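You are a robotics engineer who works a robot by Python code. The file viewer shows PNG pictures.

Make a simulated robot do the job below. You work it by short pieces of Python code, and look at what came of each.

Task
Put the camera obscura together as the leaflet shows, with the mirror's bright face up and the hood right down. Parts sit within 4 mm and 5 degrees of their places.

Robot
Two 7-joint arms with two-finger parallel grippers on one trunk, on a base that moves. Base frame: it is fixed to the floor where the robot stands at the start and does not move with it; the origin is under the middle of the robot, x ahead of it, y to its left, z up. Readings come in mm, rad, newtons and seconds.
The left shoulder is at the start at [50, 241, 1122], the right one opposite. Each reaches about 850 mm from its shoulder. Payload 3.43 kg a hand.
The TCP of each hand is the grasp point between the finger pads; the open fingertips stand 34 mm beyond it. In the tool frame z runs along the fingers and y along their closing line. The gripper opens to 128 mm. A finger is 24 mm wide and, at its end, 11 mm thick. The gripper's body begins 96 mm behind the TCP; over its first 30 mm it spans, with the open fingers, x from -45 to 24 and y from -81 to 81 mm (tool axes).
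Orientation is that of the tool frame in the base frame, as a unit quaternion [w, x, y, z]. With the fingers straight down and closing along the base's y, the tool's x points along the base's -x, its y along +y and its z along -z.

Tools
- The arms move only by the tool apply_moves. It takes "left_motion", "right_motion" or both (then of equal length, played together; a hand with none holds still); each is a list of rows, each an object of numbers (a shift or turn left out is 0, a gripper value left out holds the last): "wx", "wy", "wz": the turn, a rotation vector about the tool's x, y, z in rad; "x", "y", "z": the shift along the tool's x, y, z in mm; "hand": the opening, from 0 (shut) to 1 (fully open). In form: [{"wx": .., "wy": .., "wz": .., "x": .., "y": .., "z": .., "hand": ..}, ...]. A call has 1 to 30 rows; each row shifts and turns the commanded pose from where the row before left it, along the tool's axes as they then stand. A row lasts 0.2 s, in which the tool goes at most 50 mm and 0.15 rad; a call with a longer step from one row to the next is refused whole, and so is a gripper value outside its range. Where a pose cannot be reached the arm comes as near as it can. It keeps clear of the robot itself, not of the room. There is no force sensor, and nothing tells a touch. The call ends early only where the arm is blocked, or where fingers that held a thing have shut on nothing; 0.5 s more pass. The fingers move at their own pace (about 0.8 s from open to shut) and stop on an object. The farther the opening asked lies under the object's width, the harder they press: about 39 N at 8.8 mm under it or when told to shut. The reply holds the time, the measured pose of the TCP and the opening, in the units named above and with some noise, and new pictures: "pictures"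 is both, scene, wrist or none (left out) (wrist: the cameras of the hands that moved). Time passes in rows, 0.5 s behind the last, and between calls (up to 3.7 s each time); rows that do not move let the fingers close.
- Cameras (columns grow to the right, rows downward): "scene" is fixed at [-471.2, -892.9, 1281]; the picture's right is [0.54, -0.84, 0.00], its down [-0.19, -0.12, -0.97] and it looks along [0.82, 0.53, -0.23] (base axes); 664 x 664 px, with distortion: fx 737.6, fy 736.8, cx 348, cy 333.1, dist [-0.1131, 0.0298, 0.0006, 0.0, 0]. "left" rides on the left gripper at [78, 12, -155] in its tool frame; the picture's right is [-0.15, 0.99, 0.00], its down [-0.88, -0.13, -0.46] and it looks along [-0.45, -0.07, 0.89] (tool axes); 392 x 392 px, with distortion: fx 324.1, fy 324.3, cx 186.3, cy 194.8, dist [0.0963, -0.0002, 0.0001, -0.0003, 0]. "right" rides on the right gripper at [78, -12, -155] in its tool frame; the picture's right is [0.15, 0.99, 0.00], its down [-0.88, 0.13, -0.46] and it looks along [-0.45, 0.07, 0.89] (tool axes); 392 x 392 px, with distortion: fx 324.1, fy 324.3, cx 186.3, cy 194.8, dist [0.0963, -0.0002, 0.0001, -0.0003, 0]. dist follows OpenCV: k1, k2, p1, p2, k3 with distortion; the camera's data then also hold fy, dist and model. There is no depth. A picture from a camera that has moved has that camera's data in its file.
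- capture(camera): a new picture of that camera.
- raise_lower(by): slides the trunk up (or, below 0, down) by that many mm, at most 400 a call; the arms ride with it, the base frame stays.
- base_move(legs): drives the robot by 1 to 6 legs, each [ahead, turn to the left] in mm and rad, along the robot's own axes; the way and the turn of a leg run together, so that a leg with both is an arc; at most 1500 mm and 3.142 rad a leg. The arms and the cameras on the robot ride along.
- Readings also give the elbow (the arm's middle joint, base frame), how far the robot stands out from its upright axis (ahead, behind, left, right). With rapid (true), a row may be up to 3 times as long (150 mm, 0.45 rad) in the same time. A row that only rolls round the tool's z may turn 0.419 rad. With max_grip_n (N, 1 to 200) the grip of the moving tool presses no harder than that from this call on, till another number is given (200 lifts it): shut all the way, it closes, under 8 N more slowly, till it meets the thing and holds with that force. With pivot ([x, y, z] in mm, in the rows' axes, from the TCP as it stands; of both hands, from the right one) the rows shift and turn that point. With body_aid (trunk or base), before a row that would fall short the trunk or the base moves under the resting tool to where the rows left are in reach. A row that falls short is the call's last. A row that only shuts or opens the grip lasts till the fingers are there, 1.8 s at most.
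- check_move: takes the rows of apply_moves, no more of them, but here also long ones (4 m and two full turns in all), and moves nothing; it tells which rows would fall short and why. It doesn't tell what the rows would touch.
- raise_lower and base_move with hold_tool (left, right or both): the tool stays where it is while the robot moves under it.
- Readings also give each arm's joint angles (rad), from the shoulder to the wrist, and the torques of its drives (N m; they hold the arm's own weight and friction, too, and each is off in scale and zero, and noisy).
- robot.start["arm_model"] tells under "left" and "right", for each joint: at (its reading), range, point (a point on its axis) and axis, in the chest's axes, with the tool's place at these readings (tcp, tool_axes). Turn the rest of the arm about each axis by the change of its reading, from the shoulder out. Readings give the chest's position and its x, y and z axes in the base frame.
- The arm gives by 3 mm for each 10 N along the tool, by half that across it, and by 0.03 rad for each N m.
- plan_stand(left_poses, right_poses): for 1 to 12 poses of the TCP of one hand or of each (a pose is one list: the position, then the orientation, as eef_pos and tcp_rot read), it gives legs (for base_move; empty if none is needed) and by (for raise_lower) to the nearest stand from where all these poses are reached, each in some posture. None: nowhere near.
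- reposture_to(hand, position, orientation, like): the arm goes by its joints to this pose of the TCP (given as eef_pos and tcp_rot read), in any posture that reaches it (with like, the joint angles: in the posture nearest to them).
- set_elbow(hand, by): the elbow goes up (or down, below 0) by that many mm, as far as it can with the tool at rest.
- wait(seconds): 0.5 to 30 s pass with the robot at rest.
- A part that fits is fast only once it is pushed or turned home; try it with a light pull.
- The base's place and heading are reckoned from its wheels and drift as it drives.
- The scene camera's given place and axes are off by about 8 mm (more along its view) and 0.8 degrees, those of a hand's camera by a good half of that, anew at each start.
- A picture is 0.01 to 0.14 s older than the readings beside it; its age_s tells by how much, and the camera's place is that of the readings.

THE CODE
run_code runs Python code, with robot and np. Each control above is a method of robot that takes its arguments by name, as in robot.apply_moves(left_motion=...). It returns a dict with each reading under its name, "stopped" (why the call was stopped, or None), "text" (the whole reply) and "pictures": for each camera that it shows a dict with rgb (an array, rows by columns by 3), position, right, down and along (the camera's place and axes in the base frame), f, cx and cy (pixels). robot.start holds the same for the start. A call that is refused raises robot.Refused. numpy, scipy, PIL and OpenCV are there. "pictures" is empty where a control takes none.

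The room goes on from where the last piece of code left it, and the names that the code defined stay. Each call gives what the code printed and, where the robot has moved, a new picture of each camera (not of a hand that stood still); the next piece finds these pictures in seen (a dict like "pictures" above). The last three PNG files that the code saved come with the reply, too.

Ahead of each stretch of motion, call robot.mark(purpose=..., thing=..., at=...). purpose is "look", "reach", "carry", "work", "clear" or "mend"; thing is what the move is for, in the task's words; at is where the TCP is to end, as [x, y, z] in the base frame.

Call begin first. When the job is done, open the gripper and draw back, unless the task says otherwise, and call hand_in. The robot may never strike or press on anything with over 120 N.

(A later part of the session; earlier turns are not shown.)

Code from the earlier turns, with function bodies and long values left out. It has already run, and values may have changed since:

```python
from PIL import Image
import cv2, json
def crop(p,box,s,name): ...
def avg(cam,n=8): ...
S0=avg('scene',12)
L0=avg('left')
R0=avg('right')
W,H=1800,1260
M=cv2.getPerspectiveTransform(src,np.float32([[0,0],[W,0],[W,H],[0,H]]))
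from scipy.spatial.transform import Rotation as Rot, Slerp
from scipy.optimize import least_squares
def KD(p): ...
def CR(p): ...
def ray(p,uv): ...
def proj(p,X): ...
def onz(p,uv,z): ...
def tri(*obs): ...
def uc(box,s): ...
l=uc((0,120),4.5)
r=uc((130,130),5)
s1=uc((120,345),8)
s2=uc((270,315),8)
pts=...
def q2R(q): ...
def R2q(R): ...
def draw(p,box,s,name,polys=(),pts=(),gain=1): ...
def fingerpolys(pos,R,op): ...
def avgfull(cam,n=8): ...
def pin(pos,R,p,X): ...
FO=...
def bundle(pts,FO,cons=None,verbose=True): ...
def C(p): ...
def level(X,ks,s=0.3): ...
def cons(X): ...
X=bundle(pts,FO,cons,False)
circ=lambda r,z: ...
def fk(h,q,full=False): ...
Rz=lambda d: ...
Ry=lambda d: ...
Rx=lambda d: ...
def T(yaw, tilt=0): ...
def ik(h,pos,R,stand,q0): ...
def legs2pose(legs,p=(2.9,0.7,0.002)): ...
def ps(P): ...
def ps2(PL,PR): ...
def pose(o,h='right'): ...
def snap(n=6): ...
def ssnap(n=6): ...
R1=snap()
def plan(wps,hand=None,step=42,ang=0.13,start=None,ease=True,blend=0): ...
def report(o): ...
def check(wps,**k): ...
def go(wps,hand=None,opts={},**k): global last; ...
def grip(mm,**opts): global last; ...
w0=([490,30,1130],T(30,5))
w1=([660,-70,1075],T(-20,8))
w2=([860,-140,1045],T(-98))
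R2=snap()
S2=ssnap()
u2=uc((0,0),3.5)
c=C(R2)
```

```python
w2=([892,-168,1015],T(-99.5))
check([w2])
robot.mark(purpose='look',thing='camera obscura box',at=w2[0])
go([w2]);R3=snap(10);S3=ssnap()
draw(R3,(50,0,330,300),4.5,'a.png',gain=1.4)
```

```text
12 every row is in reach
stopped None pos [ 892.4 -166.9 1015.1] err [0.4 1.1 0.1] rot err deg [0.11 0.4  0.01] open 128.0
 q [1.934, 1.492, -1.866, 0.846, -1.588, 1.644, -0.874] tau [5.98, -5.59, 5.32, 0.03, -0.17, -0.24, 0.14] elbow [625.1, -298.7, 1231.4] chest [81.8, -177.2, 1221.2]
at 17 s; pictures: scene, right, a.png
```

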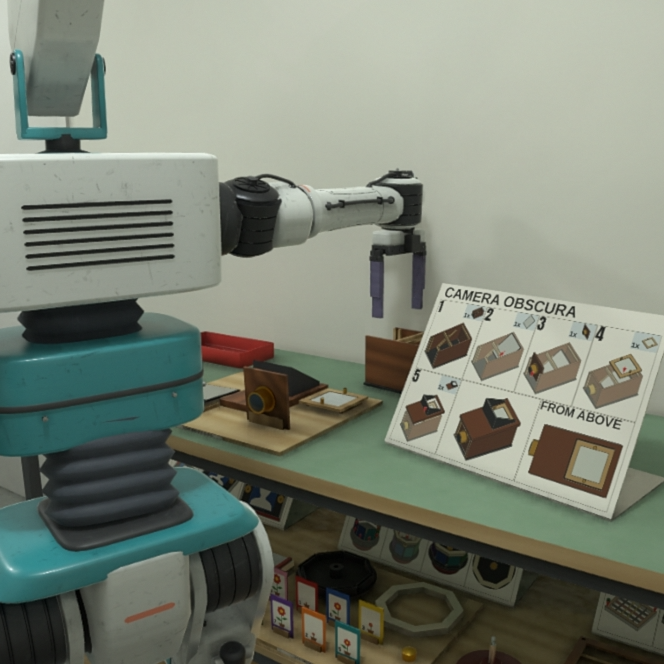

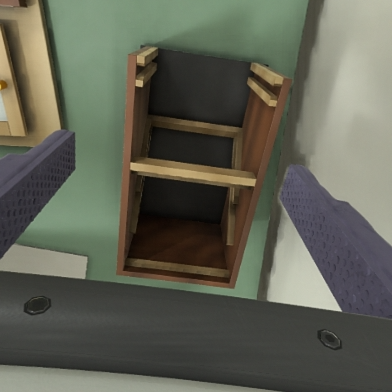

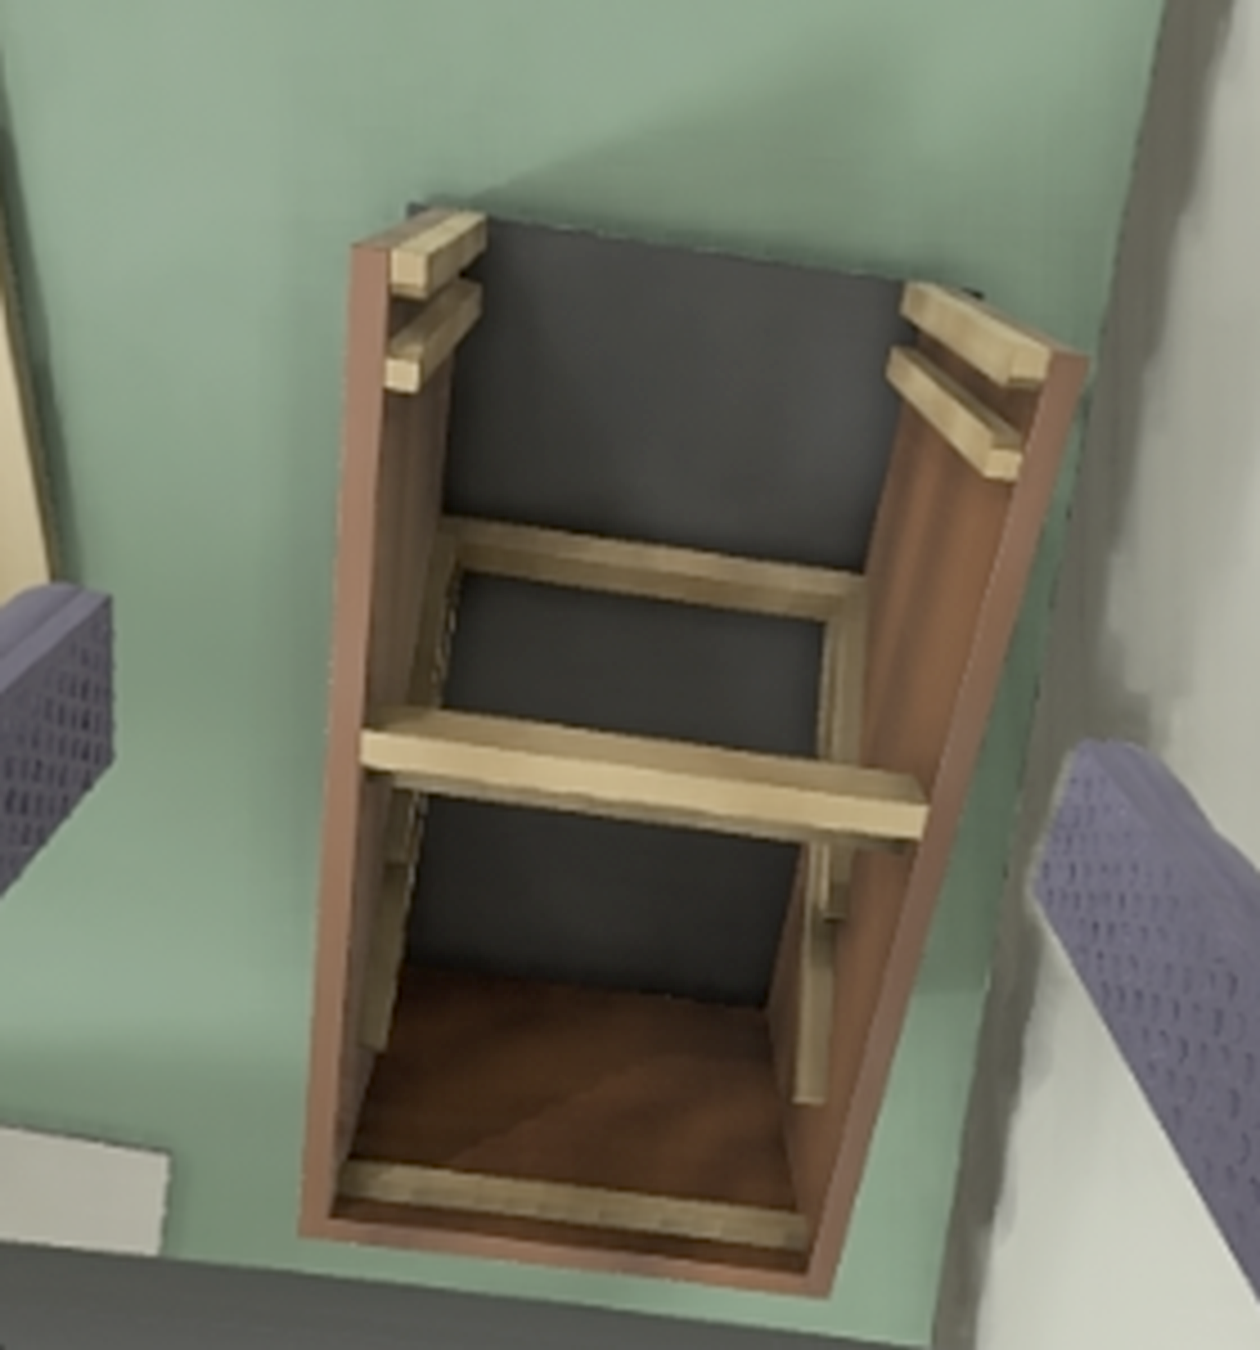

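```python
draw(R3,(115,35,300,145),8,'a.png',gain=1.4)
draw(R3,(105,145,275,300),8,'b.png',gain=1.7)
draw(R2,(30,195,205,300),8,'c.png',gain=1.6)
```

```text
at 17 s; pictures: a.png, b.png, c.png
```

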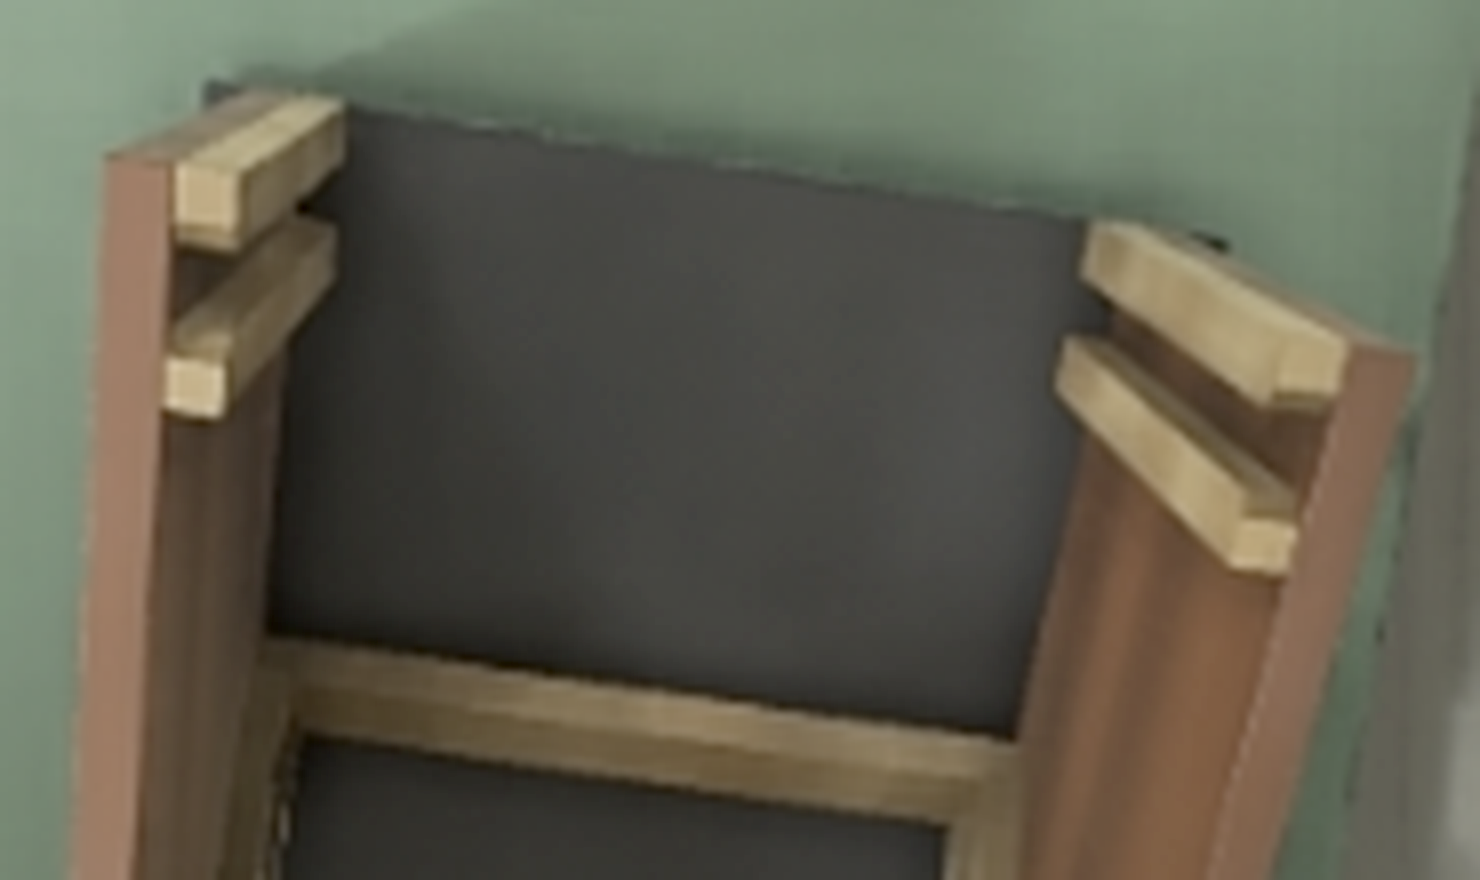

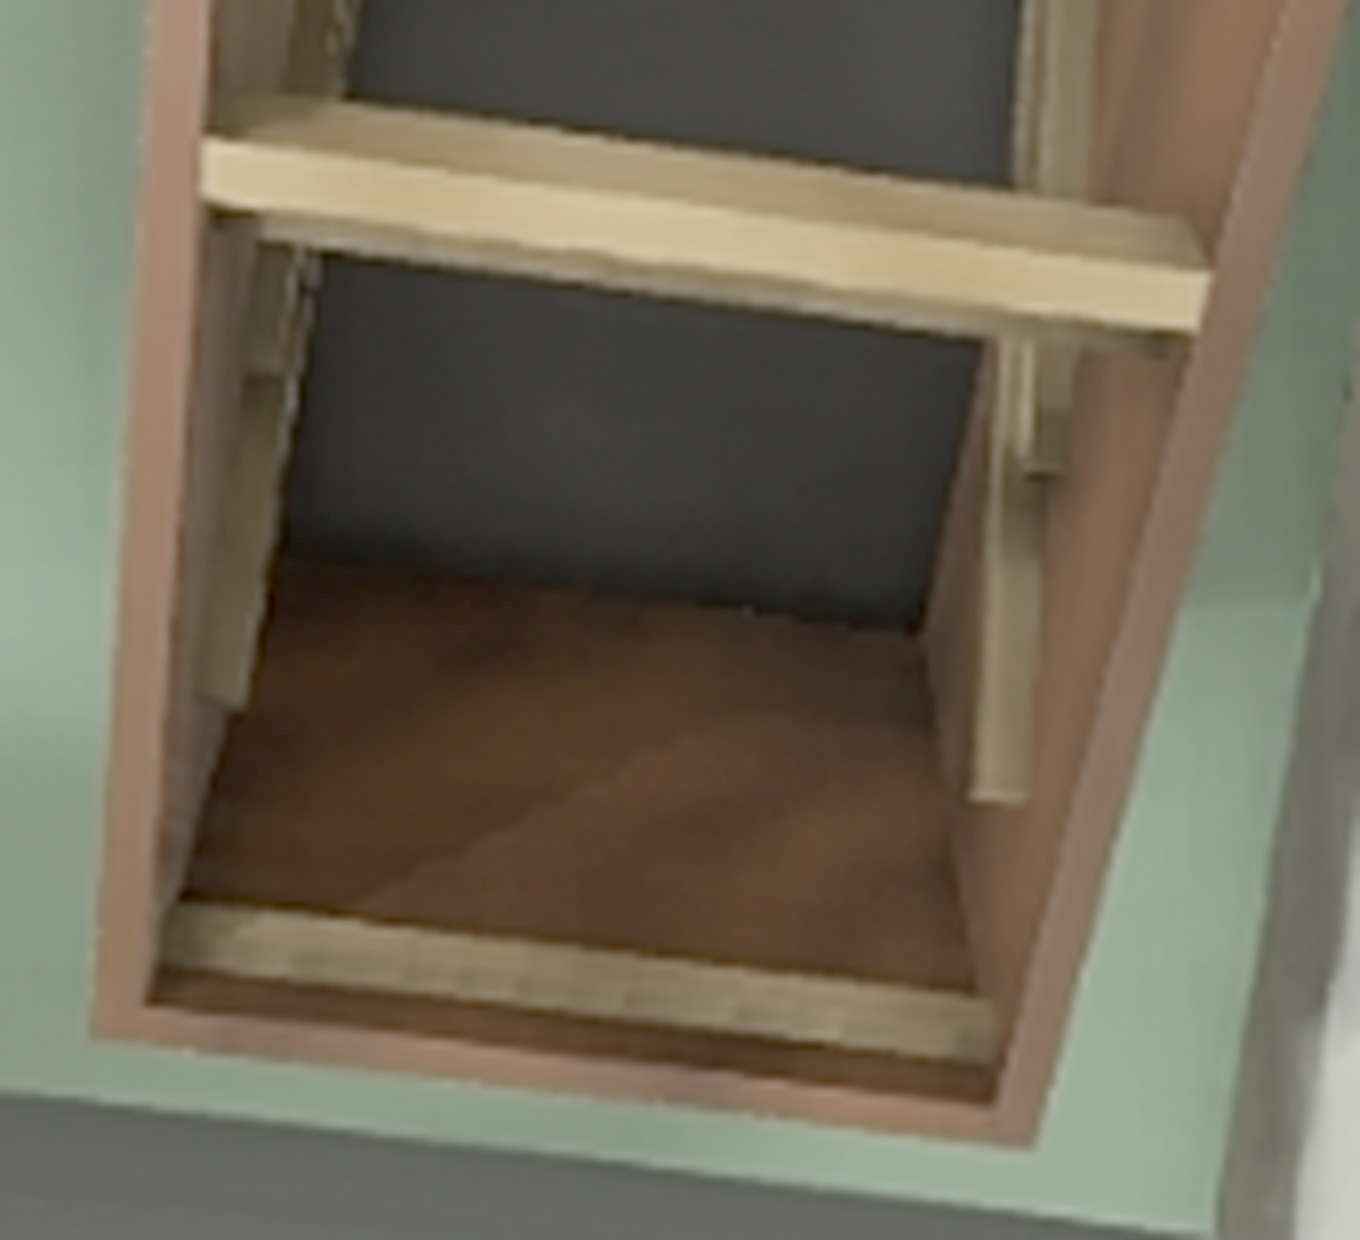

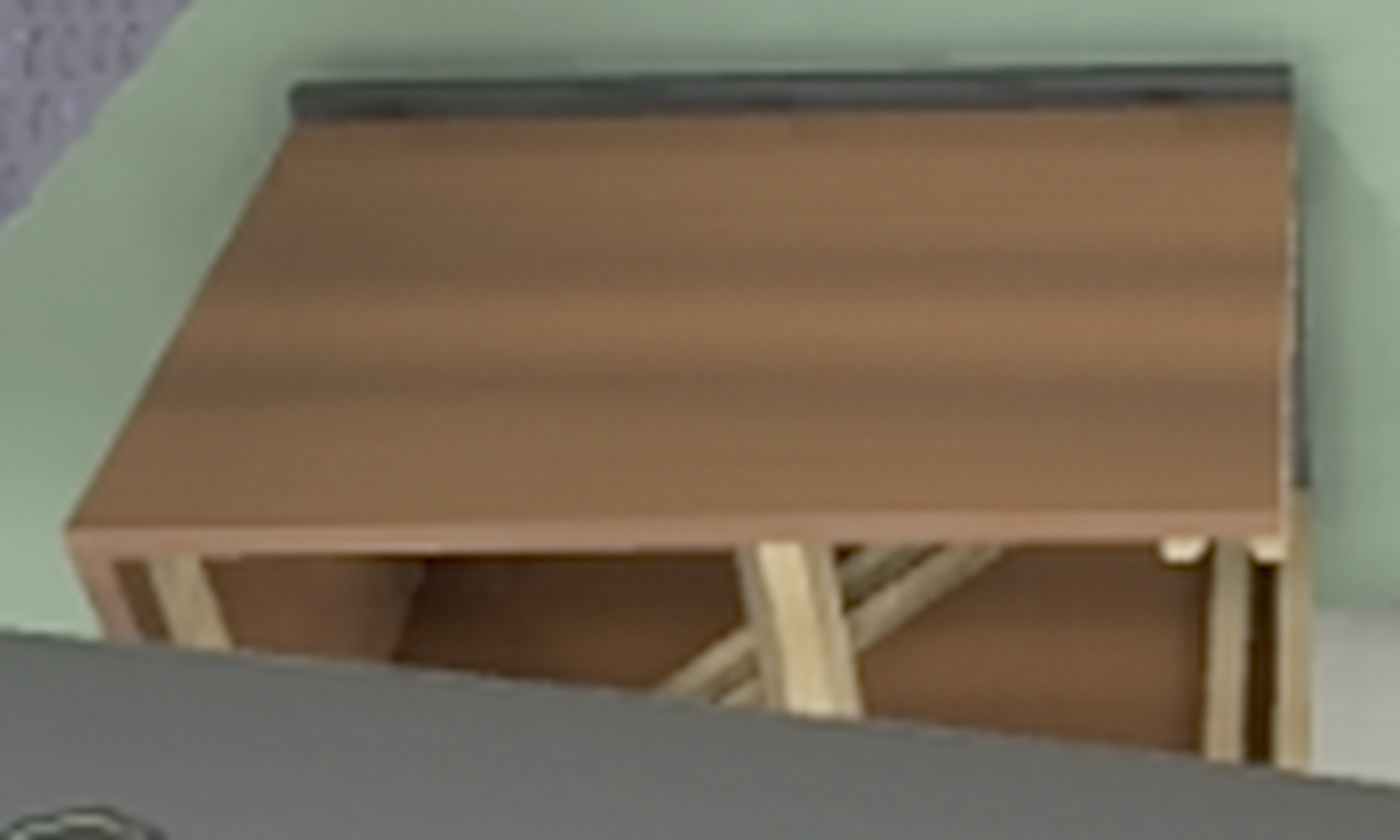

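```python
draw(S3,(350,270,450,400),10,'a.png',gain=1.4)
Sm=dict(S0);Sm['rgb']=np.mean([S0['rgb'],S0['rgb'],S2['rgb'],S3['rgb']],0).round().astype(np.uint8)
M2=np.diag([2.,2,1])@M
lf=cv2.warpPerspective(Sm['rgb'],M2,(2*W,2*H),flags=cv2.INTER_LANCZOS4)[500:1340,60:1780].astype(float)
lf=np.clip(lf+1.2*(lf-cv2.GaussianBlur(lf,(0,0),14)),0,255)
Image.fromarray((255*(lf/255)**.75).astype(np.uint8)).save('b.png')
draw(R2,(75,30,315,170),6,'c.png',gain=1.3)
```

```text
at 17 s; pictures: a.png, b.png, c.png
```

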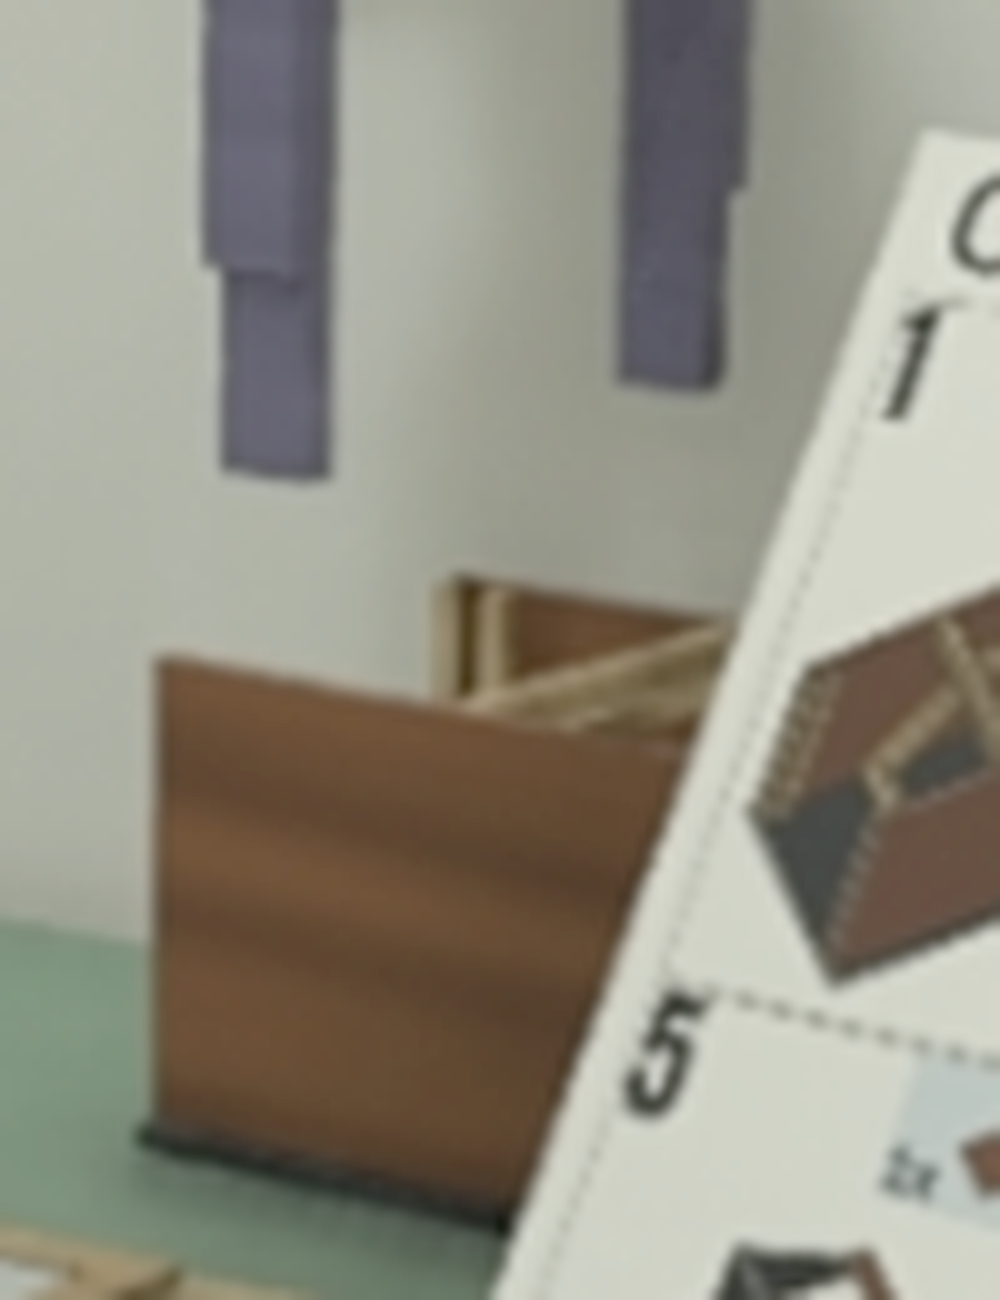

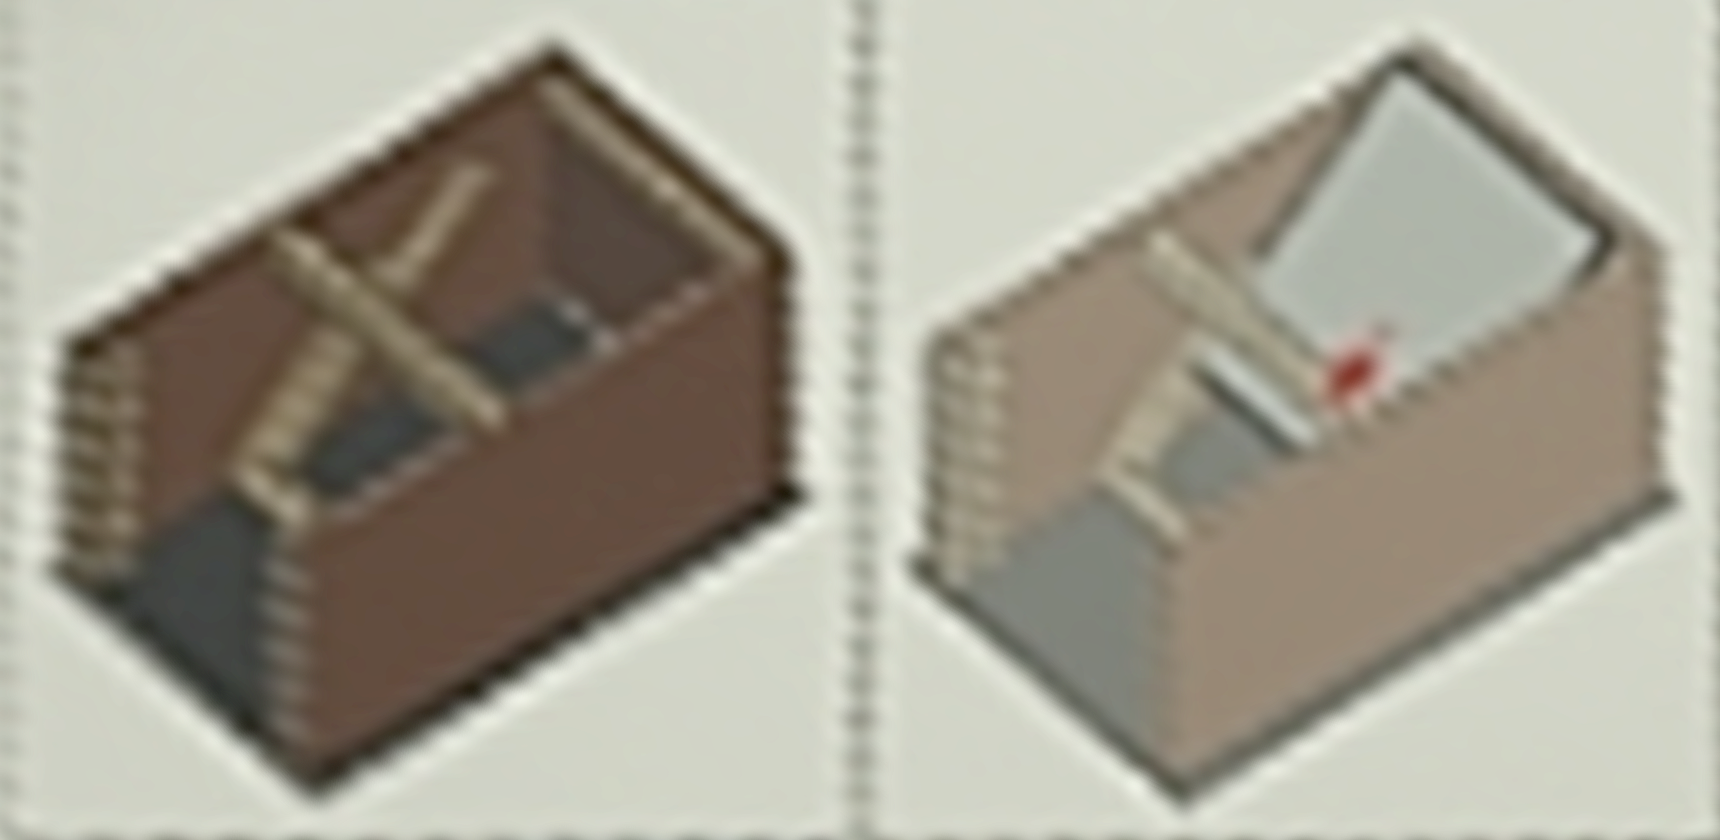

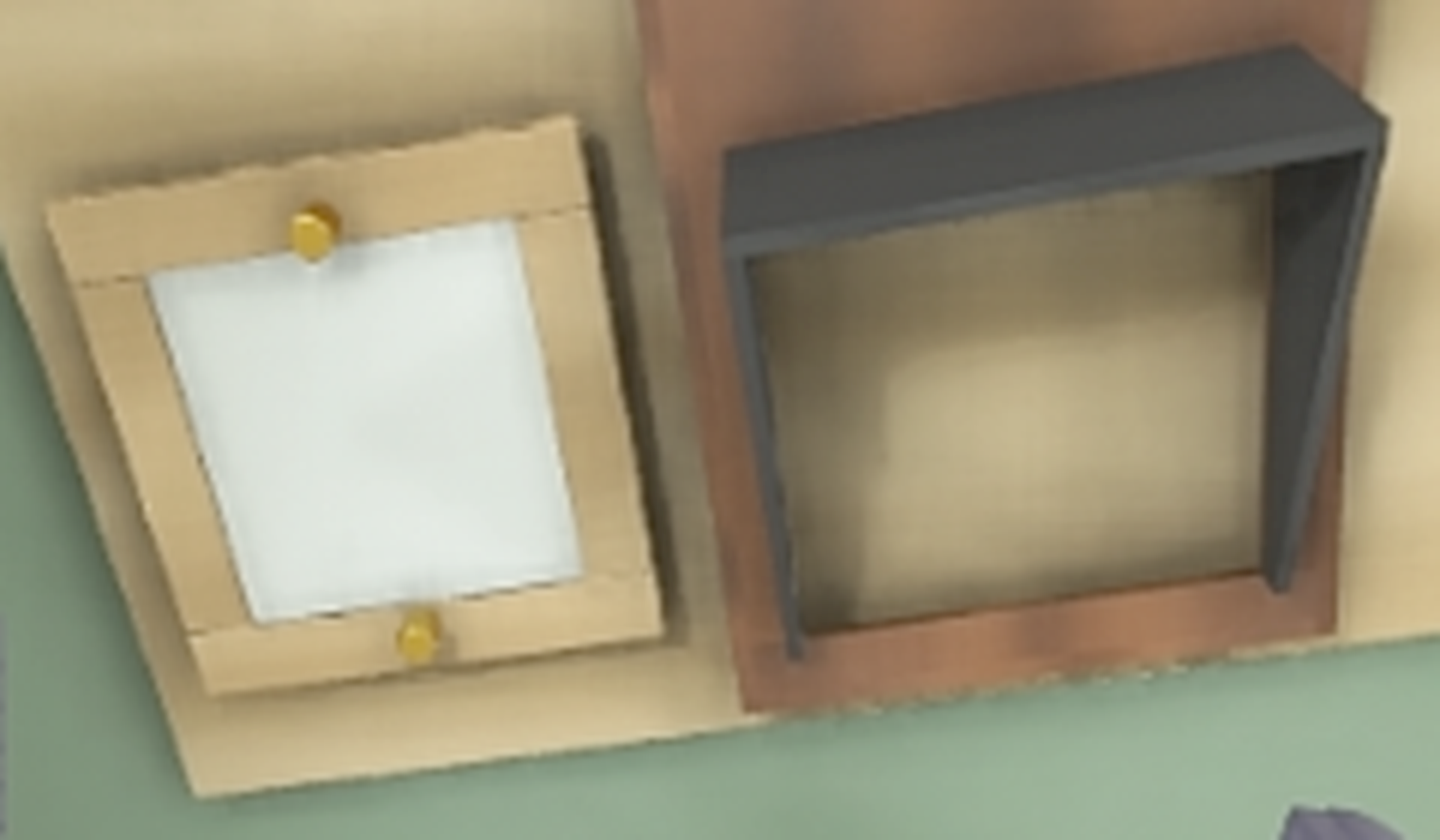

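```python
PAR={}  # name: [value, prior mean, prior sd]
def par(**k):
    for n,(v,sd) in k.items(): v=np.atleast_1d(np.array(v,float));PAR[n]=[v.copy(),v.copy(),np.ones(len(v))*sd]
par(scene=(np.zeros(6),[6,6,10,10,10,10]),left=(np.zeros(6),[3.5]*3+[7]*3),right=(np.zeros(6),[3.5]*3+[7]*3),fing=([0,0,0],[1.5,.7,1]),drift=([4,-9,0],[20,20,2]),tipw=(8,2))
PICS={}
def reg(n,p,old=False):
    p['name']=n;p['old']=old or p['cam']=='scene';PICS[n]=p
    if p['cam']!='scene': par(**{'own'+n:(np.zeros(6),[.4,.4,.4,1.2,1.2,1.2])})
for n,p in dict(S0=S0,L0=L0,R0=R0,S2=S2,S3=S3).items(): reg(n,p,True)
for n,p in dict(R1=R1,R2=R2,R3=R3).items(): reg(n,p)
def rv(v):
    t=np.linalg.norm(v)
    if t<1e-12: return np.eye(3)
    k=v/t;K=np.array([[0,-k[2],k[1]],[k[2],0,-k[0]],[-k[1],k[0],0]]);return np.eye(3)+np.sin(t)*K+(1-np.cos(t))*K@K
Rz=lambda d:rv(np.array([0,0,np.radians(d)]));Ry=lambda d:rv(np.array([0,np.radians(d),0]));Rx=lambda d:rv(np.array([np.radians(d),0,0]))
def mount():
    rs=[p for p in PICS.values() if p['cam']=='right']
    t=np.mean([p['tR'].T@(p['position']-p['tp']) for p in rs],0);R=Rot.from_matrix([p['tR'].T@CR(p) for p in rs]).mean().as_matrix()
    F=np.diag([1,-1,1.]);return {'right':(t,R),'left':(F@t,F@R@np.diag([-1,1,1.]))}
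MT=mount()
def old2new(V,pos,R):
    D=Rz(V['drift'][2]);c=np.array([650,-100,0]);return D@(pos-c)+c+[V['drift'][0],V['drift'][1],0],D@R
def toolpose(V,p):
    if 'CR' not in p: p['CR']=CR(p)
    t,Rm=MT[p['cam']];R=p['CR']@Rm.T;pos=p['position']-R@t
    if 'half' not in p: p['half']=rv(Rot.from_matrix(R.T@p['tR']).as_rotvec()/2)
    pos=(pos+p['tp'])/2;R=R@p['half']
    d=V['own'+p['name']];pos=pos+d[:3];R=R@rv(d[3:]/1000)
    return old2new(V,pos,R) if p['old'] else (pos,R)
def campose(V,p):
    d=V[p['cam']]
    if p['cam']=='scene':
        if 'CR' not in p: p['CR']=CR(p)
        pos,R=old2new(V,p['position'],p['CR'])
    else:
        pos,R=toolpose(V,p);t,Rm=MT[p['cam']];pos=pos+R@t;R=R@Rm
    return pos+R@d[:3],R@rv(d[3:]/1000)
def vals(): return {k:v[0] for k,v in PAR.items()}
def C(p):
    pos,R=campose(vals(),p);q=dict(p);q['position']=pos;q['right'],q['down'],q['along']=R.T;return q
OBS=[]
def ob(label,fn,*views,sd=0.5):
    for p,uv in views: OBS.append((label,fn,p,np.array(uv,float),sd))
def solve(show=(),thr=0.8,free=None):
    ks=list(free or PAR);ix=np.cumsum([0]+[len(PAR[k][0]) for k in ks]);base=vals()
    m=np.concatenate([PAR[k][1] for k in ks]);sd=np.concatenate([PAR[k][2] for k in ks])
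    def res(x,split=False):
        V=dict(base);V.update({k:x[ix[i]:ix[i+1]] for i,k in enumerate(ks)});cp={n:campose(V,p) for n,p in PICS.items()};out=[]
        for lab,fn,p,uv,s_ in OBS:
            Xw=np.array(fn(V));w=pin(*cp[p['name']],p,Xw)
            if Xw.ndim==2:
                w=pin(*cp[p['name']],p,np.linspace(Xw[0],Xw[1],12));j=np.argmin(np.linalg.norm((w[1:]+w[:-1])/2-uv,axis=1));d=w[j+1]-w[j];d/=np.linalg.norm(d);e=uv-w[j];out.append(np.array([d[0]*e[1]-d[1]*e[0]])/s_)
            else: out.append((w[0]-uv)/s_)
        return out if split else np.concatenate(out+[(x-m)/sd])
    s=least_squares(res,np.concatenate([PAR[k][0] for k in ks]),loss='soft_l1',f_scale=2,x_scale='jac',max_nfev=25,ftol=1e-5)
    e=np.sqrt(np.diag(np.linalg.inv(s.jac.T@s.jac)))
    for i,k in enumerate(ks):
        PAR[k][0]=s.x[ix[i]:ix[i+1]]
        if show=='all' or k in show: print(k,PAR[k][0],'+-',e[ix[i]:ix[i+1]].round(1))
    for o_,r_ in zip(OBS,res(s.x,True)):
        if np.abs(r_*o_[4]).max()>thr: print('  res',o_[0],o_[2]['name'],(r_*o_[4]).round(1))
    print('cost',s.cost,len(s.fun)-len(s.x))
def fingp(t,sx,sy,ey=0):
    def fn(V):
        pos,R=toolpose(V,t);f=V['fing'];return pos+R@np.array([sx*(12+f[1]),sy*(t['op']/2+f[0]+(V['tipw'][0] if ey else 0)),34+f[2]])
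    return fn
for p,t,sx,sy,ey,uv in FO: ob('finger',fingp(t,sx,sy,ey),(p,uv))
f2=uc((250,230),10);f3=uc((350,270),10)
for p,t,sx,sy,ey,uv in [(S2,R2,1,1,1,f2(247,636)),(S2,R2,-1,1,0,f2(366,615)),(S2,R2,1,-1,0,f2(651,736)),(S2,R2,-1,-1,1,f2(780,710)),
   (S3,R3,1,-1,1,f3(222,471)),(S3,R3,-1,-1,0,f3(330,478)),(S3,R3,1,1,0,f3(617,381)),(S3,R3,-1,1,1,f3(722,387))]: ob('finger',fingp(t,sx,sy,ey),(p,uv))
# box
par(box=([908,-116,931,-100],[30,30,30,10]),bd=([186,54,50,100,4.5],[10,5,5,10,1]))
def BX(V,u,v,z): b=V['box'];return b[:3]+Rz(b[3])@np.array([u,v,z])
ba=uc((115,35),8);bb=uc((105,145),8);bc=uc((30,195),8);h2=uc((75,30),6);r1=uc((0,0),6)
ob('b fn',lambda V:BX(V,0,-V['bd'][1],0),(R3,ba(106,156)),(R2,bc(1283,508)),(S3,f3(155,659)))
ob('b ff',lambda V:BX(V,0,V['bd'][1],0),(R3,ba(1418,352)),(S3,f3(461,572)))
ob('b bn',lambda V:BX(V,V['bd'][0],-V['bd'][1],0),(R3,bb(88,1037)),(R2,bc(64,527)))
ob('b bf',lambda V:BX(V,V['bd'][0],V['bd'][1],0),(R3,bb(1037,1149)))
ob('b fni',lambda V:BX(V,0,-V['bd'][2],0),(R3,ba(175,164)))
ob('b ffi',lambda V:BX(V,0,V['bd'][2],0),(R3,ba(1349,342)))
ob('b bni',lambda V:BX(V,V['bd'][0]-V['bd'][4],-V['bd'][2],0),(R3,bb(144,1003)))
ob('b bfi',lambda V:BX(V,V['bd'][0]-V['bd'][4],V['bd'][2],0),(R3,bb(997,1107)))
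ob('b floor n',lambda V:BX(V,0,-V['bd'][1],-V['bd'][3]),(R3,ba(243,91)),(R2,bc(1293,102)))
ob('b floor b',lambda V:BX(V,V['bd'][0],-V['bd'][1],-V['bd'][3]),(R2,bc(296,124)))
ob('b floor bi',lambda V:BX(V,V['bd'][0]-V['bd'][4],V['bd'][2],-V['bd'][3]),(R3,bb(922,634)),(R2,bc(428,563)),sd=.8)
# screen
par(scr=([679,-136,844,-2],[30,30,30,10]),sd_=([48,49,39,12,35,36],5))
def SC(V,a,b,z=0): s=V['scr'];return s[:3]+Rz(s[3])@np.array([a,b,z])
for k,a,b,uv in [('scr_nl',-1,1,(573,116)),('scr_nr',-1,-1,(46,204)),('scr_fl',1,1,(663,634)),('scr_fr',1,-1,(210,696))]:
    ob(k,lambda V,a=a,b=b:SC(V,a*V['sd_'][0],b*V['sd_'][1]),*pts[k],(R2,h2(*uv)))
ob('kn',lambda V:SC(V,-V['sd_'][2],0,V['sd_'][3]),*pts['knob_n'],(R2,h2(312,239)))
ob('kf',lambda V:SC(V,V['sd_'][2],0,V['sd_'][3]),*pts['knob_f'],(R2,h2(415,646)))
# hood: origin at the middle of its top face
par(hood=([653,-14,845,-2],[30,30,30,10]),hd=([99,60,-8,47,60,4],[5,5,10,5,8,2]))
def HD(V,a,b,z=0): s=V['hood'];return s[:3]+Rz(s[3])@np.array([a,b,z])
ob('h nl',lambda V:HD(V,-V['hd'][0],V['hd'][1]),*pts['hood_nl_s'],(R1,r1(447,593)))
ob('h fr',lambda V:HD(V,V['hd'][0],-V['hd'][1]),*pts['hood_fr'],(R2,h2(743,714)))
ob('h fl',lambda V:HD(V,V['hd'][0],V['hd'][1]),(L0,l(797,797)),(R2,h2(1336,633)))
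ob('h wl0',lambda V:HD(V,V['hd'][2],V['hd'][3]),(L0,l(738,603)),(R0,r(725,750)),(R1,r1(124,611)),(R2,h2(1297,43)))
ob('h wr0',lambda V:HD(V,V['hd'][2],-V['hd'][3]),(L0,l(508,627)),(R0,r(466,709)),(R2,h2(725,150)))
ob('h wl1',lambda V:HD(V,V['hd'][2],V['hd'][3],V['hd'][4]),(S0,s1(1068,123)),(R2,h2(1389,120)))
ob('h wr1',lambda V:HD(V,V['hd'][2],-V['hd'][3],V['hd'][4]),(L0,l(476,722)),(R2,h2(723,237)))
# mirror: origin at the middle of the near edge of its top face
par(mir=([528,112,845,5,4.5,0],[30,30,30,10,5,.3]),md=([116,48.5,3],[5,3,1]))
def MR(m): return Rz(m[3])@Ry(m[4])@Rx(m[5])
def MI(V,a,b,z=0): m=V['mir'];return m[:3]+MR(m)@np.array([a*V['md'][0],b*V['md'][1],z*V['md'][2]])
ob('m nr',lambda V:MI(V,0,-1,-.5),*pts['mir_nr'],(R1,r1(549,631)))
ob('m nl',lambda V:MI(V,0,1,-.5),*pts['mir_nl'],(R1,r1(693,939)))
ob('m fl',lambda V:MI(V,1,1),*pts['mir_fl'])
ob('m fr',lambda V:MI(V,1,-1),*pts['mir_fr'],(R1,r1(193,750)),(R2,u2(1155,108)))
# lens board: origin at the middle of its top edge
par(lens=([518,-98,933,-2],[30,30,30,10]),ld=([49,2.5,100],[3,1,8]))
def LE(V,a,b,z=0): s=V['lens'];return s[:3]+Rz(s[3])@np.array([a*V['ld'][1],b*V['ld'][0],z*V['ld'][2]])
ob('l tl',lambda V:LE(V,0,1),*pts['lens_tl'],(R1,r1(292,174)))
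ob('l tr',lambda V:LE(V,0,-1),*pts['lens_tr'])
ob('l bl',lambda V:LE(V,-1,1,-1),(L0,l(471,353)),(R0,r(567,412)),(R1,r1(438,166)),(S0,s1(1018,597)),sd=.8)
ob('l br',lambda V:LE(V,-1,-1,-1),(R0,r(287,368)),(S0,s2(143,917)),sd=.8)
par(tray=([595,-10,830,-2,165,190],30))
def TR(V,a,b): t=V['tray'];return t[:3]+Rz(t[3])@np.array([a*t[4],b*t[5],0])
ob('t nr',lambda V:TR(V,-1,-1),*pts['tray_near_right']);ob('t nl',lambda V:TR(V,-1,1),*pts['tray_near_left'],(R1,r1(972,934)))
ob('t fr',lambda V:TR(V,1,-1),*pts['tray_far_right'],(R2,h2(196,799)),(R3,(61.5,143.5)));ob('t fl',lambda V:TR(V,1,1),(L0,l(1089,768)))
import time;t0=time.time();solve('all');print(time.time()-t0)
```

```text
scene [ -4.57 -13.07 -10.01   4.29  10.61   2.  ] +- [2.5 2.4 2.4 1.6 2.  1.5]
left [ 2.51 -2.47  6.23  1.81  7.4  -7.88] +- [0.6 0.6 1.2 2.1 2.6 1.8]
right [ 3.61  1.39  2.62  1.07 -0.81 -7.68] +- [0.4 0.6 1.1 1.6 1.6 1.4]
fing [ 0.79 -0.26 -0.32] +- [0.3 0.1 1. ]
drift [ 4.02 -7.2  -0.58] +- [1.1 0.9 0.1]
tipw [8.28] +- [0.7]
ownL0 [-0.07 -0.03  0.14  0.26  0.02 -0.48] +- [0.4 0.4 0.4 1.2 1.2 1.2]
ownR0 [ 0.09  0.02 -0.3  -0.19  1.28  0.34] +- [0.4 0.4 0.4 1.1 1.3 1.2]
ownR1 [ 0.14  0.2   0.16  0.62 -1.5  -0.32] +- [0.4 0.4 0.4 1.2 1.4 1.2]
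ownR2 [-0.12 -0.22  0.11  0.36  0.15  0.12] +- [0.4 0.3 0.3 1.1 1.1 1.1]
ownR3 [-0.02  0.01 -0.17 -0.48 -0.09 -0.57] +- [0.4 0.4 0.4 1.2 1.1 1.2]
box [ 911.28 -115.52  930.01  -98.68] +- [0.5 0.5 1.2 0.1]
bd [189.8   56.27  50.27 103.17   4.91] +- [0.7 0.2 0.3 1.  0.5]
scr [ 681.36 -137.97  842.34   -2.19] +- [0.5 0.4 1.2 0.2]
sd_ [48.65 48.86 39.12 10.97 35.   36.  ] +- [0.3 0.3 0.3 0.6 5.  5. ]
hood [655.15 -13.67 843.53  -2.04] +- [0.7 0.5 1.3 0.2]
hd [99.4  60.03 -9.7  48.64 59.02  4.  ] +- [0.4 0.3 0.5 0.2 0.9 2. ]
mir [530.68 113.84 845.62   5.37   5.97   0.02] +- [0.8 0.8 1.5 0.3 0.6 0.3]
md [117.78  48.73   2.99] +- [0.9 0.3 1. ]
lens [519.55 -96.65 931.52  -2.1 ] +- [0.8 0.6 1.3 0.5]
ld [ 49.17  -0.07 100.3 ] +- [0.4 0.9 1.3]
tray [600.95  -9.78 828.53  -2.01 164.12 189.05] +- [0.6 0.6 1.2 0.1 0.4 0.5]
  res b floor n R3 [ 0.8 -0.3]
  res b floor bi R2 [ 1.6 -4.9]
  res scr_nl R2 [0.3 1. ]
  res scr_nr R0 [ 0.5 -0.9]
  res scr_fr L0 [1.7 1.2]
  res m fr R0 [-1.1 -0.3]
  res l tl R0 [-0.2  1.1]
  res l tr S0 [-0.2  0.8]
  res l bl L0 [ 0.1 -0.9]
  res l bl R0 [ 0.8 -0.3]
  res t fr L0 [ 0.2 -0.8]
  res t fr R3 [0.4 2.9]
cost 84.96152040731133 228
7.820205926895142
at 17 s; pictures: none, as the robot has not moved
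```

```python
OBS[:]=[o_ for o_ in OBS if (o_[0],o_[2]['name']) not in [('b floor bi','R2'),('t fr','R3'),('scr_fr','L0')]]
solve(['box','bd','right','mir','md'],thr=1.2)
def toB(Xw): b=PAR['box'][0];return (np.array(Xw)-b[:3])@Rz(b[3])
def B2W(Xb): b=PAR['box'][0];return np.array(Xb,float)@Rz(b[3]).T+b[:3]
def onB(p,uv,ax,val):
    o,d=ray(C(p),uv);o2=toB(o);d2=toB(o+d)-o2;return o2+d2*(val-o2[ax])/d2[ax]
print('cam R3',toB(C(R3)['position']),'cam R2',toB(C(R2)['position']))
for n,uv,ax,v in [('front strip n',ba(238,170),2,0),('',ba(236,228),2,0),('',ba(176,224),2,0),('back strip n',ba(224,361),2,0),('',ba(222,417),2,0),('front strip f',ba(1280,388),2,0),('back strip f',ba(1243,517),2,0),('',ba(1229,566),2,0),
 ('front strip floor',ba(343,160),2,-103),('',ba(1080,272),2,-103),('back strip floor',ba(337,226),2,-103),('',ba(1066,336),2,-103),('',ba(1055,385),2,-103),
 ('bar',bb(204,138),2,0),('',bb(201,200),2,0),('',bb(1213,272),2,0),('',bb(1198,333),2,0),
 ('bar low',bb(1180,215),1,50.3),('bar ledge',bb(1165,360),1,50.3),
 ('ledge',bb(182,899),1,-50.3),('',bb(164,962),1,-50.3),('',bb(985,997),1,50.3),('',bb(997,1063),1,50.3),('ledge on back wall',bb(570,1012),0,184.8),
 ('rail top far',bb(1027,803),1,50.3),('',bb(972,798),1,44.3),('rail top near',bb(197,705),1,-50.3),('',bb(246,712),1,-44.3),
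 ('guide top far',bb(1062,468),1,50.3),('',bb(1022,465),1,45.3),('guide near',bb(246,372),1,-50.3),('',bb(285,377),1,-45.3),
 ('stop',ba(268,637),1,-50.3),('',ba(1022,742),1,50.3)]: print(n,onB(R3,uv,ax,v))
print('R2 rails')
for uv in [(657,690),(748,626),(838,566),(870,545),(688,697),(750,652),(842,592),(905,545),(715,703),(848,612),(950,545),(852,630),(980,545),(858,652),(1003,548)]:
    a=onB(R2,bc(*uv),1,50.3);b=onB(R2,bc(*uv),1,44.3);print(uv,a,round(a[0]-a[2],1),b,round(b[0]-b[2],1))
draw(R2,(105,255,165,290),22,'a.png',gain=1.8)
draw(R3,(215,180,255,255),16,'b.png',gain=1.6)
```

```text
right [ 3.74  1.35  2.52  1.16 -1.52 -7.76] +- [0.4 0.6 1.1 1.6 1.6 1.4]
box [ 911.14 -115.33  930.31  -98.71] +- [0.5 0.5 1.2 0.1]
bd [189.76  56.19  50.19 103.61   5.25] +- [0.6 0.2 0.3 0.9 0.5]
mir [530.89 113.68 845.22   5.33   5.88   0.01] +- [0.9 0.8 1.5 0.3 0.6 0.3]
md [117.71  48.76   2.99] +- [0.9 0.3 1. ]
cost 53.88844983790098 222
cam R3 [-21.55 -16.83 238.02] cam R2 [ -17.05 -349.96  285.62]
front strip n [ -0.5  -44.88   0.  ]
 [  3.9  -44.74   0.  ]
 [  4.35 -49.75   0.  ]
back strip n [ 14.46 -45.01   0.  ]
 [ 19.04 -44.86   0.  ]
front strip f [ 4.14 45.44  0.  ]
back strip f [14.9  45.18  0.  ]
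 [19.14 45.07  0.  ]
front strip floor [   5.7   -44.72 -103.  ]
 [   5.55   45.   -103.  ]
back strip floor [  12.89  -44.78 -103.  ]
 [  12.77   45.02 -103.  ]
 [  18.43   45.   -103.  ]
bar [ 76.09 -50.22   0.  ]
 [ 82.67 -50.13   0.  ]
 [75.88 50.43  0.  ]
 [82.65 50.54  0.  ]
bar low [ 76.97  50.3  -17.18]
bar ledge [89.97 50.3  -8.59]
ledge [190.49 -50.3  -27.31]
 [190.4  -50.3  -14.94]
 [182.52  50.3  -16.91]
 [181.97  50.3   -4.41]
ledge on back wall [184.8   -0.77  -7.62]
rail top far [155.06  50.3  -19.48]
 [157.2   44.3  -22.18]
rail top near [160.94 -50.3  -27.12]
 [160.79 -44.3  -26.65]
guide top far [121.03  50.3  -41.66]
 [121.07  45.3  -41.13]
guide near [126.92 -50.3  -50.36]
 [125.99 -45.3  -48.58]
stop [  65.78  -50.3  -115.26]
 [ 61.54  50.3  -99.78]
R2 rails
(657, 690) [128.83  50.3  -57.31] 186.1 [126.64  44.3  -52.17] 178.8
(748, 626) [114.    50.3  -73.19] 187.2 [112.03  44.3  -67.81] 179.8
(838, 566) [ 98.37  50.3  -88.89] 187.3 [ 96.64  44.3  -83.28] 179.9
(870, 545) [ 92.6   50.3  -94.59] 187.2 [ 90.96  44.3  -88.89] 179.8
(688, 697) [122.3   50.3  -55.45] 177.7 [120.21  44.3  -50.33] 170.5
(750, 652) [112.27  50.3  -66.47] 178.7 [110.33  44.3  -61.19] 171.5
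(842, 592) [ 96.36  50.3  -81.81] 178.2 [ 94.66  44.3  -76.31] 171.0
(905, 545) [ 85.24  50.3  -94.44] 179.7 [ 83.7   44.3  -88.75] 172.4
(715, 703) [116.65  50.3  -53.87] 170.5 [114.64  44.3  -48.78] 163.4
(848, 612) [ 94.25  50.3  -76.47] 170.7 [ 92.58  44.3  -71.04] 163.6
(950, 545) [ 75.77  50.3  -94.27] 170.0 [ 74.38  44.3  -88.58] 163.0
(852, 630) [ 92.66  50.3  -71.74] 164.4 [ 91.01  44.3  -66.38] 157.4
(980, 545) [ 69.47  50.3  -94.16] 163.6 [ 68.17  44.3  -88.47] 156.6
(858, 652) [ 90.52  50.3  -66.06] 156.6 [ 88.91  44.3  -60.79] 149.7
(1003, 548) [ 64.54  50.3  -93.24] 157.8 [ 63.32  44.3  -87.56] 150.9
at 17 s; pictures: a.png, b.png
```

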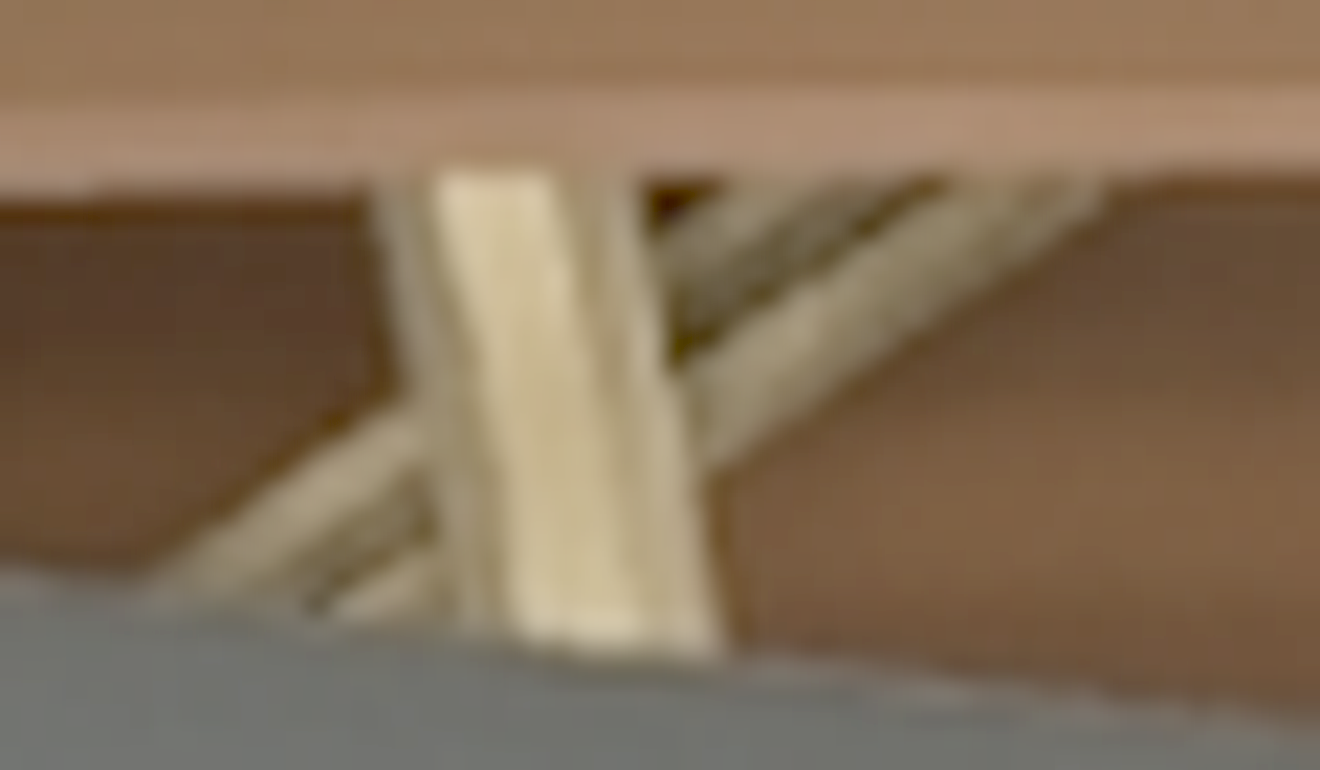

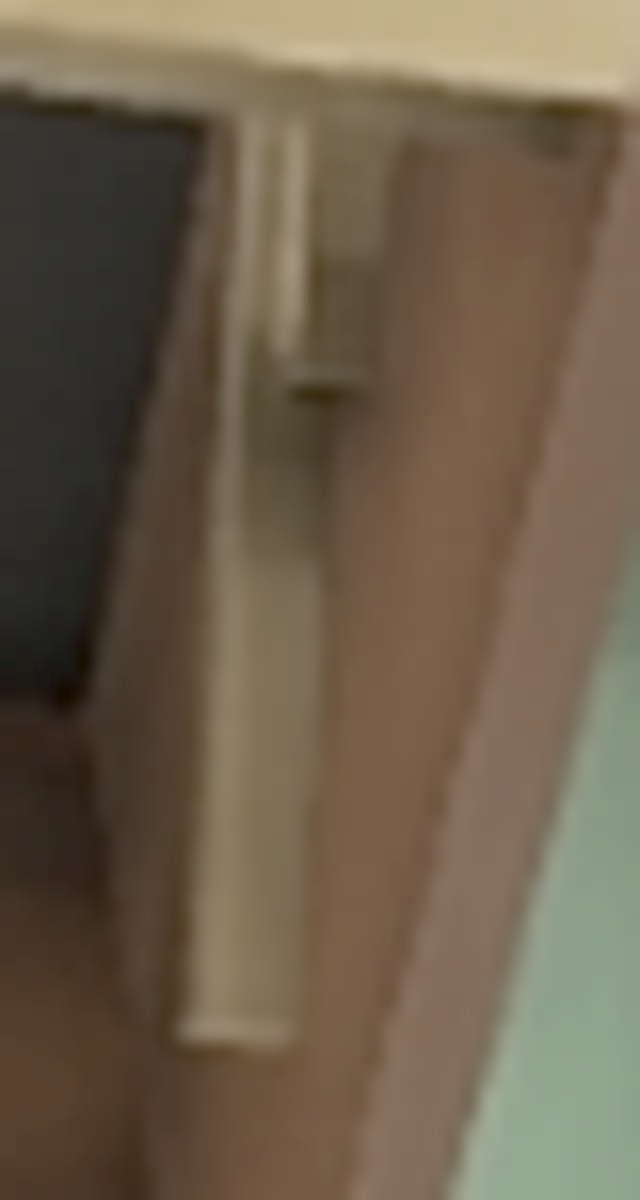

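```python
V=vals()
def toM(Xw): m=PAR['mir'][0];return (np.array(Xw)-m[:3])@MR(m)
for n,obs in dict(r_near=[(L0,l(713,231)),(R1,r1(709,543)),(S0,s1(578,540))],r_far=[(L0,l(737,395)),(R1,r1(474,594))],l_near=[(L0,l(872,214)),(R1,r1(770,753)),(S0,s1(402,495))]).items():
    Xw,e=tri(*[(C(p),uv) for p,uv in obs]);print(n,Xw,e,toM(Xw))
for uv in [(479,607),(713,556),(469,581)]:
    for z in (836,838,840): print(uv,z,toM(onz(C(R1),r1(*uv),z)))
print('hood corner',toM(HD(V,-99.4,60)),toM(HD(V,-60,60)))
draw(R1,(60,80,135,165),14,'a.png',gain=1.3)
draw(S0,(160,378,245,420),16,'b.png',gain=1.6)
```

```text
r_near [484.3   53.91 835.37] [0.58 0.68 0.18] [-50.65 -55.18 -15.1 ]
r_far [552.36  51.33 839.23] [0.01 0.01] [ 16.12 -64.08  -4.35]
l_near [486.49 113.86 835.21] [0.27 0.1  0.34] [-42.93   4.3  -14.49]
(479, 607) 836 [ 18.02 -60.2   -7.4 ]
(479, 607) 838 [ 17.08 -60.37  -5.49]
(479, 607) 840 [ 16.14 -60.53  -3.57]
(713, 556) 836 [-50.74 -52.33 -14.49]
(713, 556) 838 [-51.44 -52.52 -12.55]
(713, 556) 840 [-52.14 -52.71 -10.61]
(469, 581) 836 [ 17.26 -67.43  -7.48]
(469, 581) 838 [ 16.33 -67.57  -5.56]
(469, 581) 840 [ 15.39 -67.71  -3.65]
hood corner [ 21.19 -66.38   0.33] [ 60.06 -71.44   4.34]
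at 17 s; pictures: a.png, b.png
```

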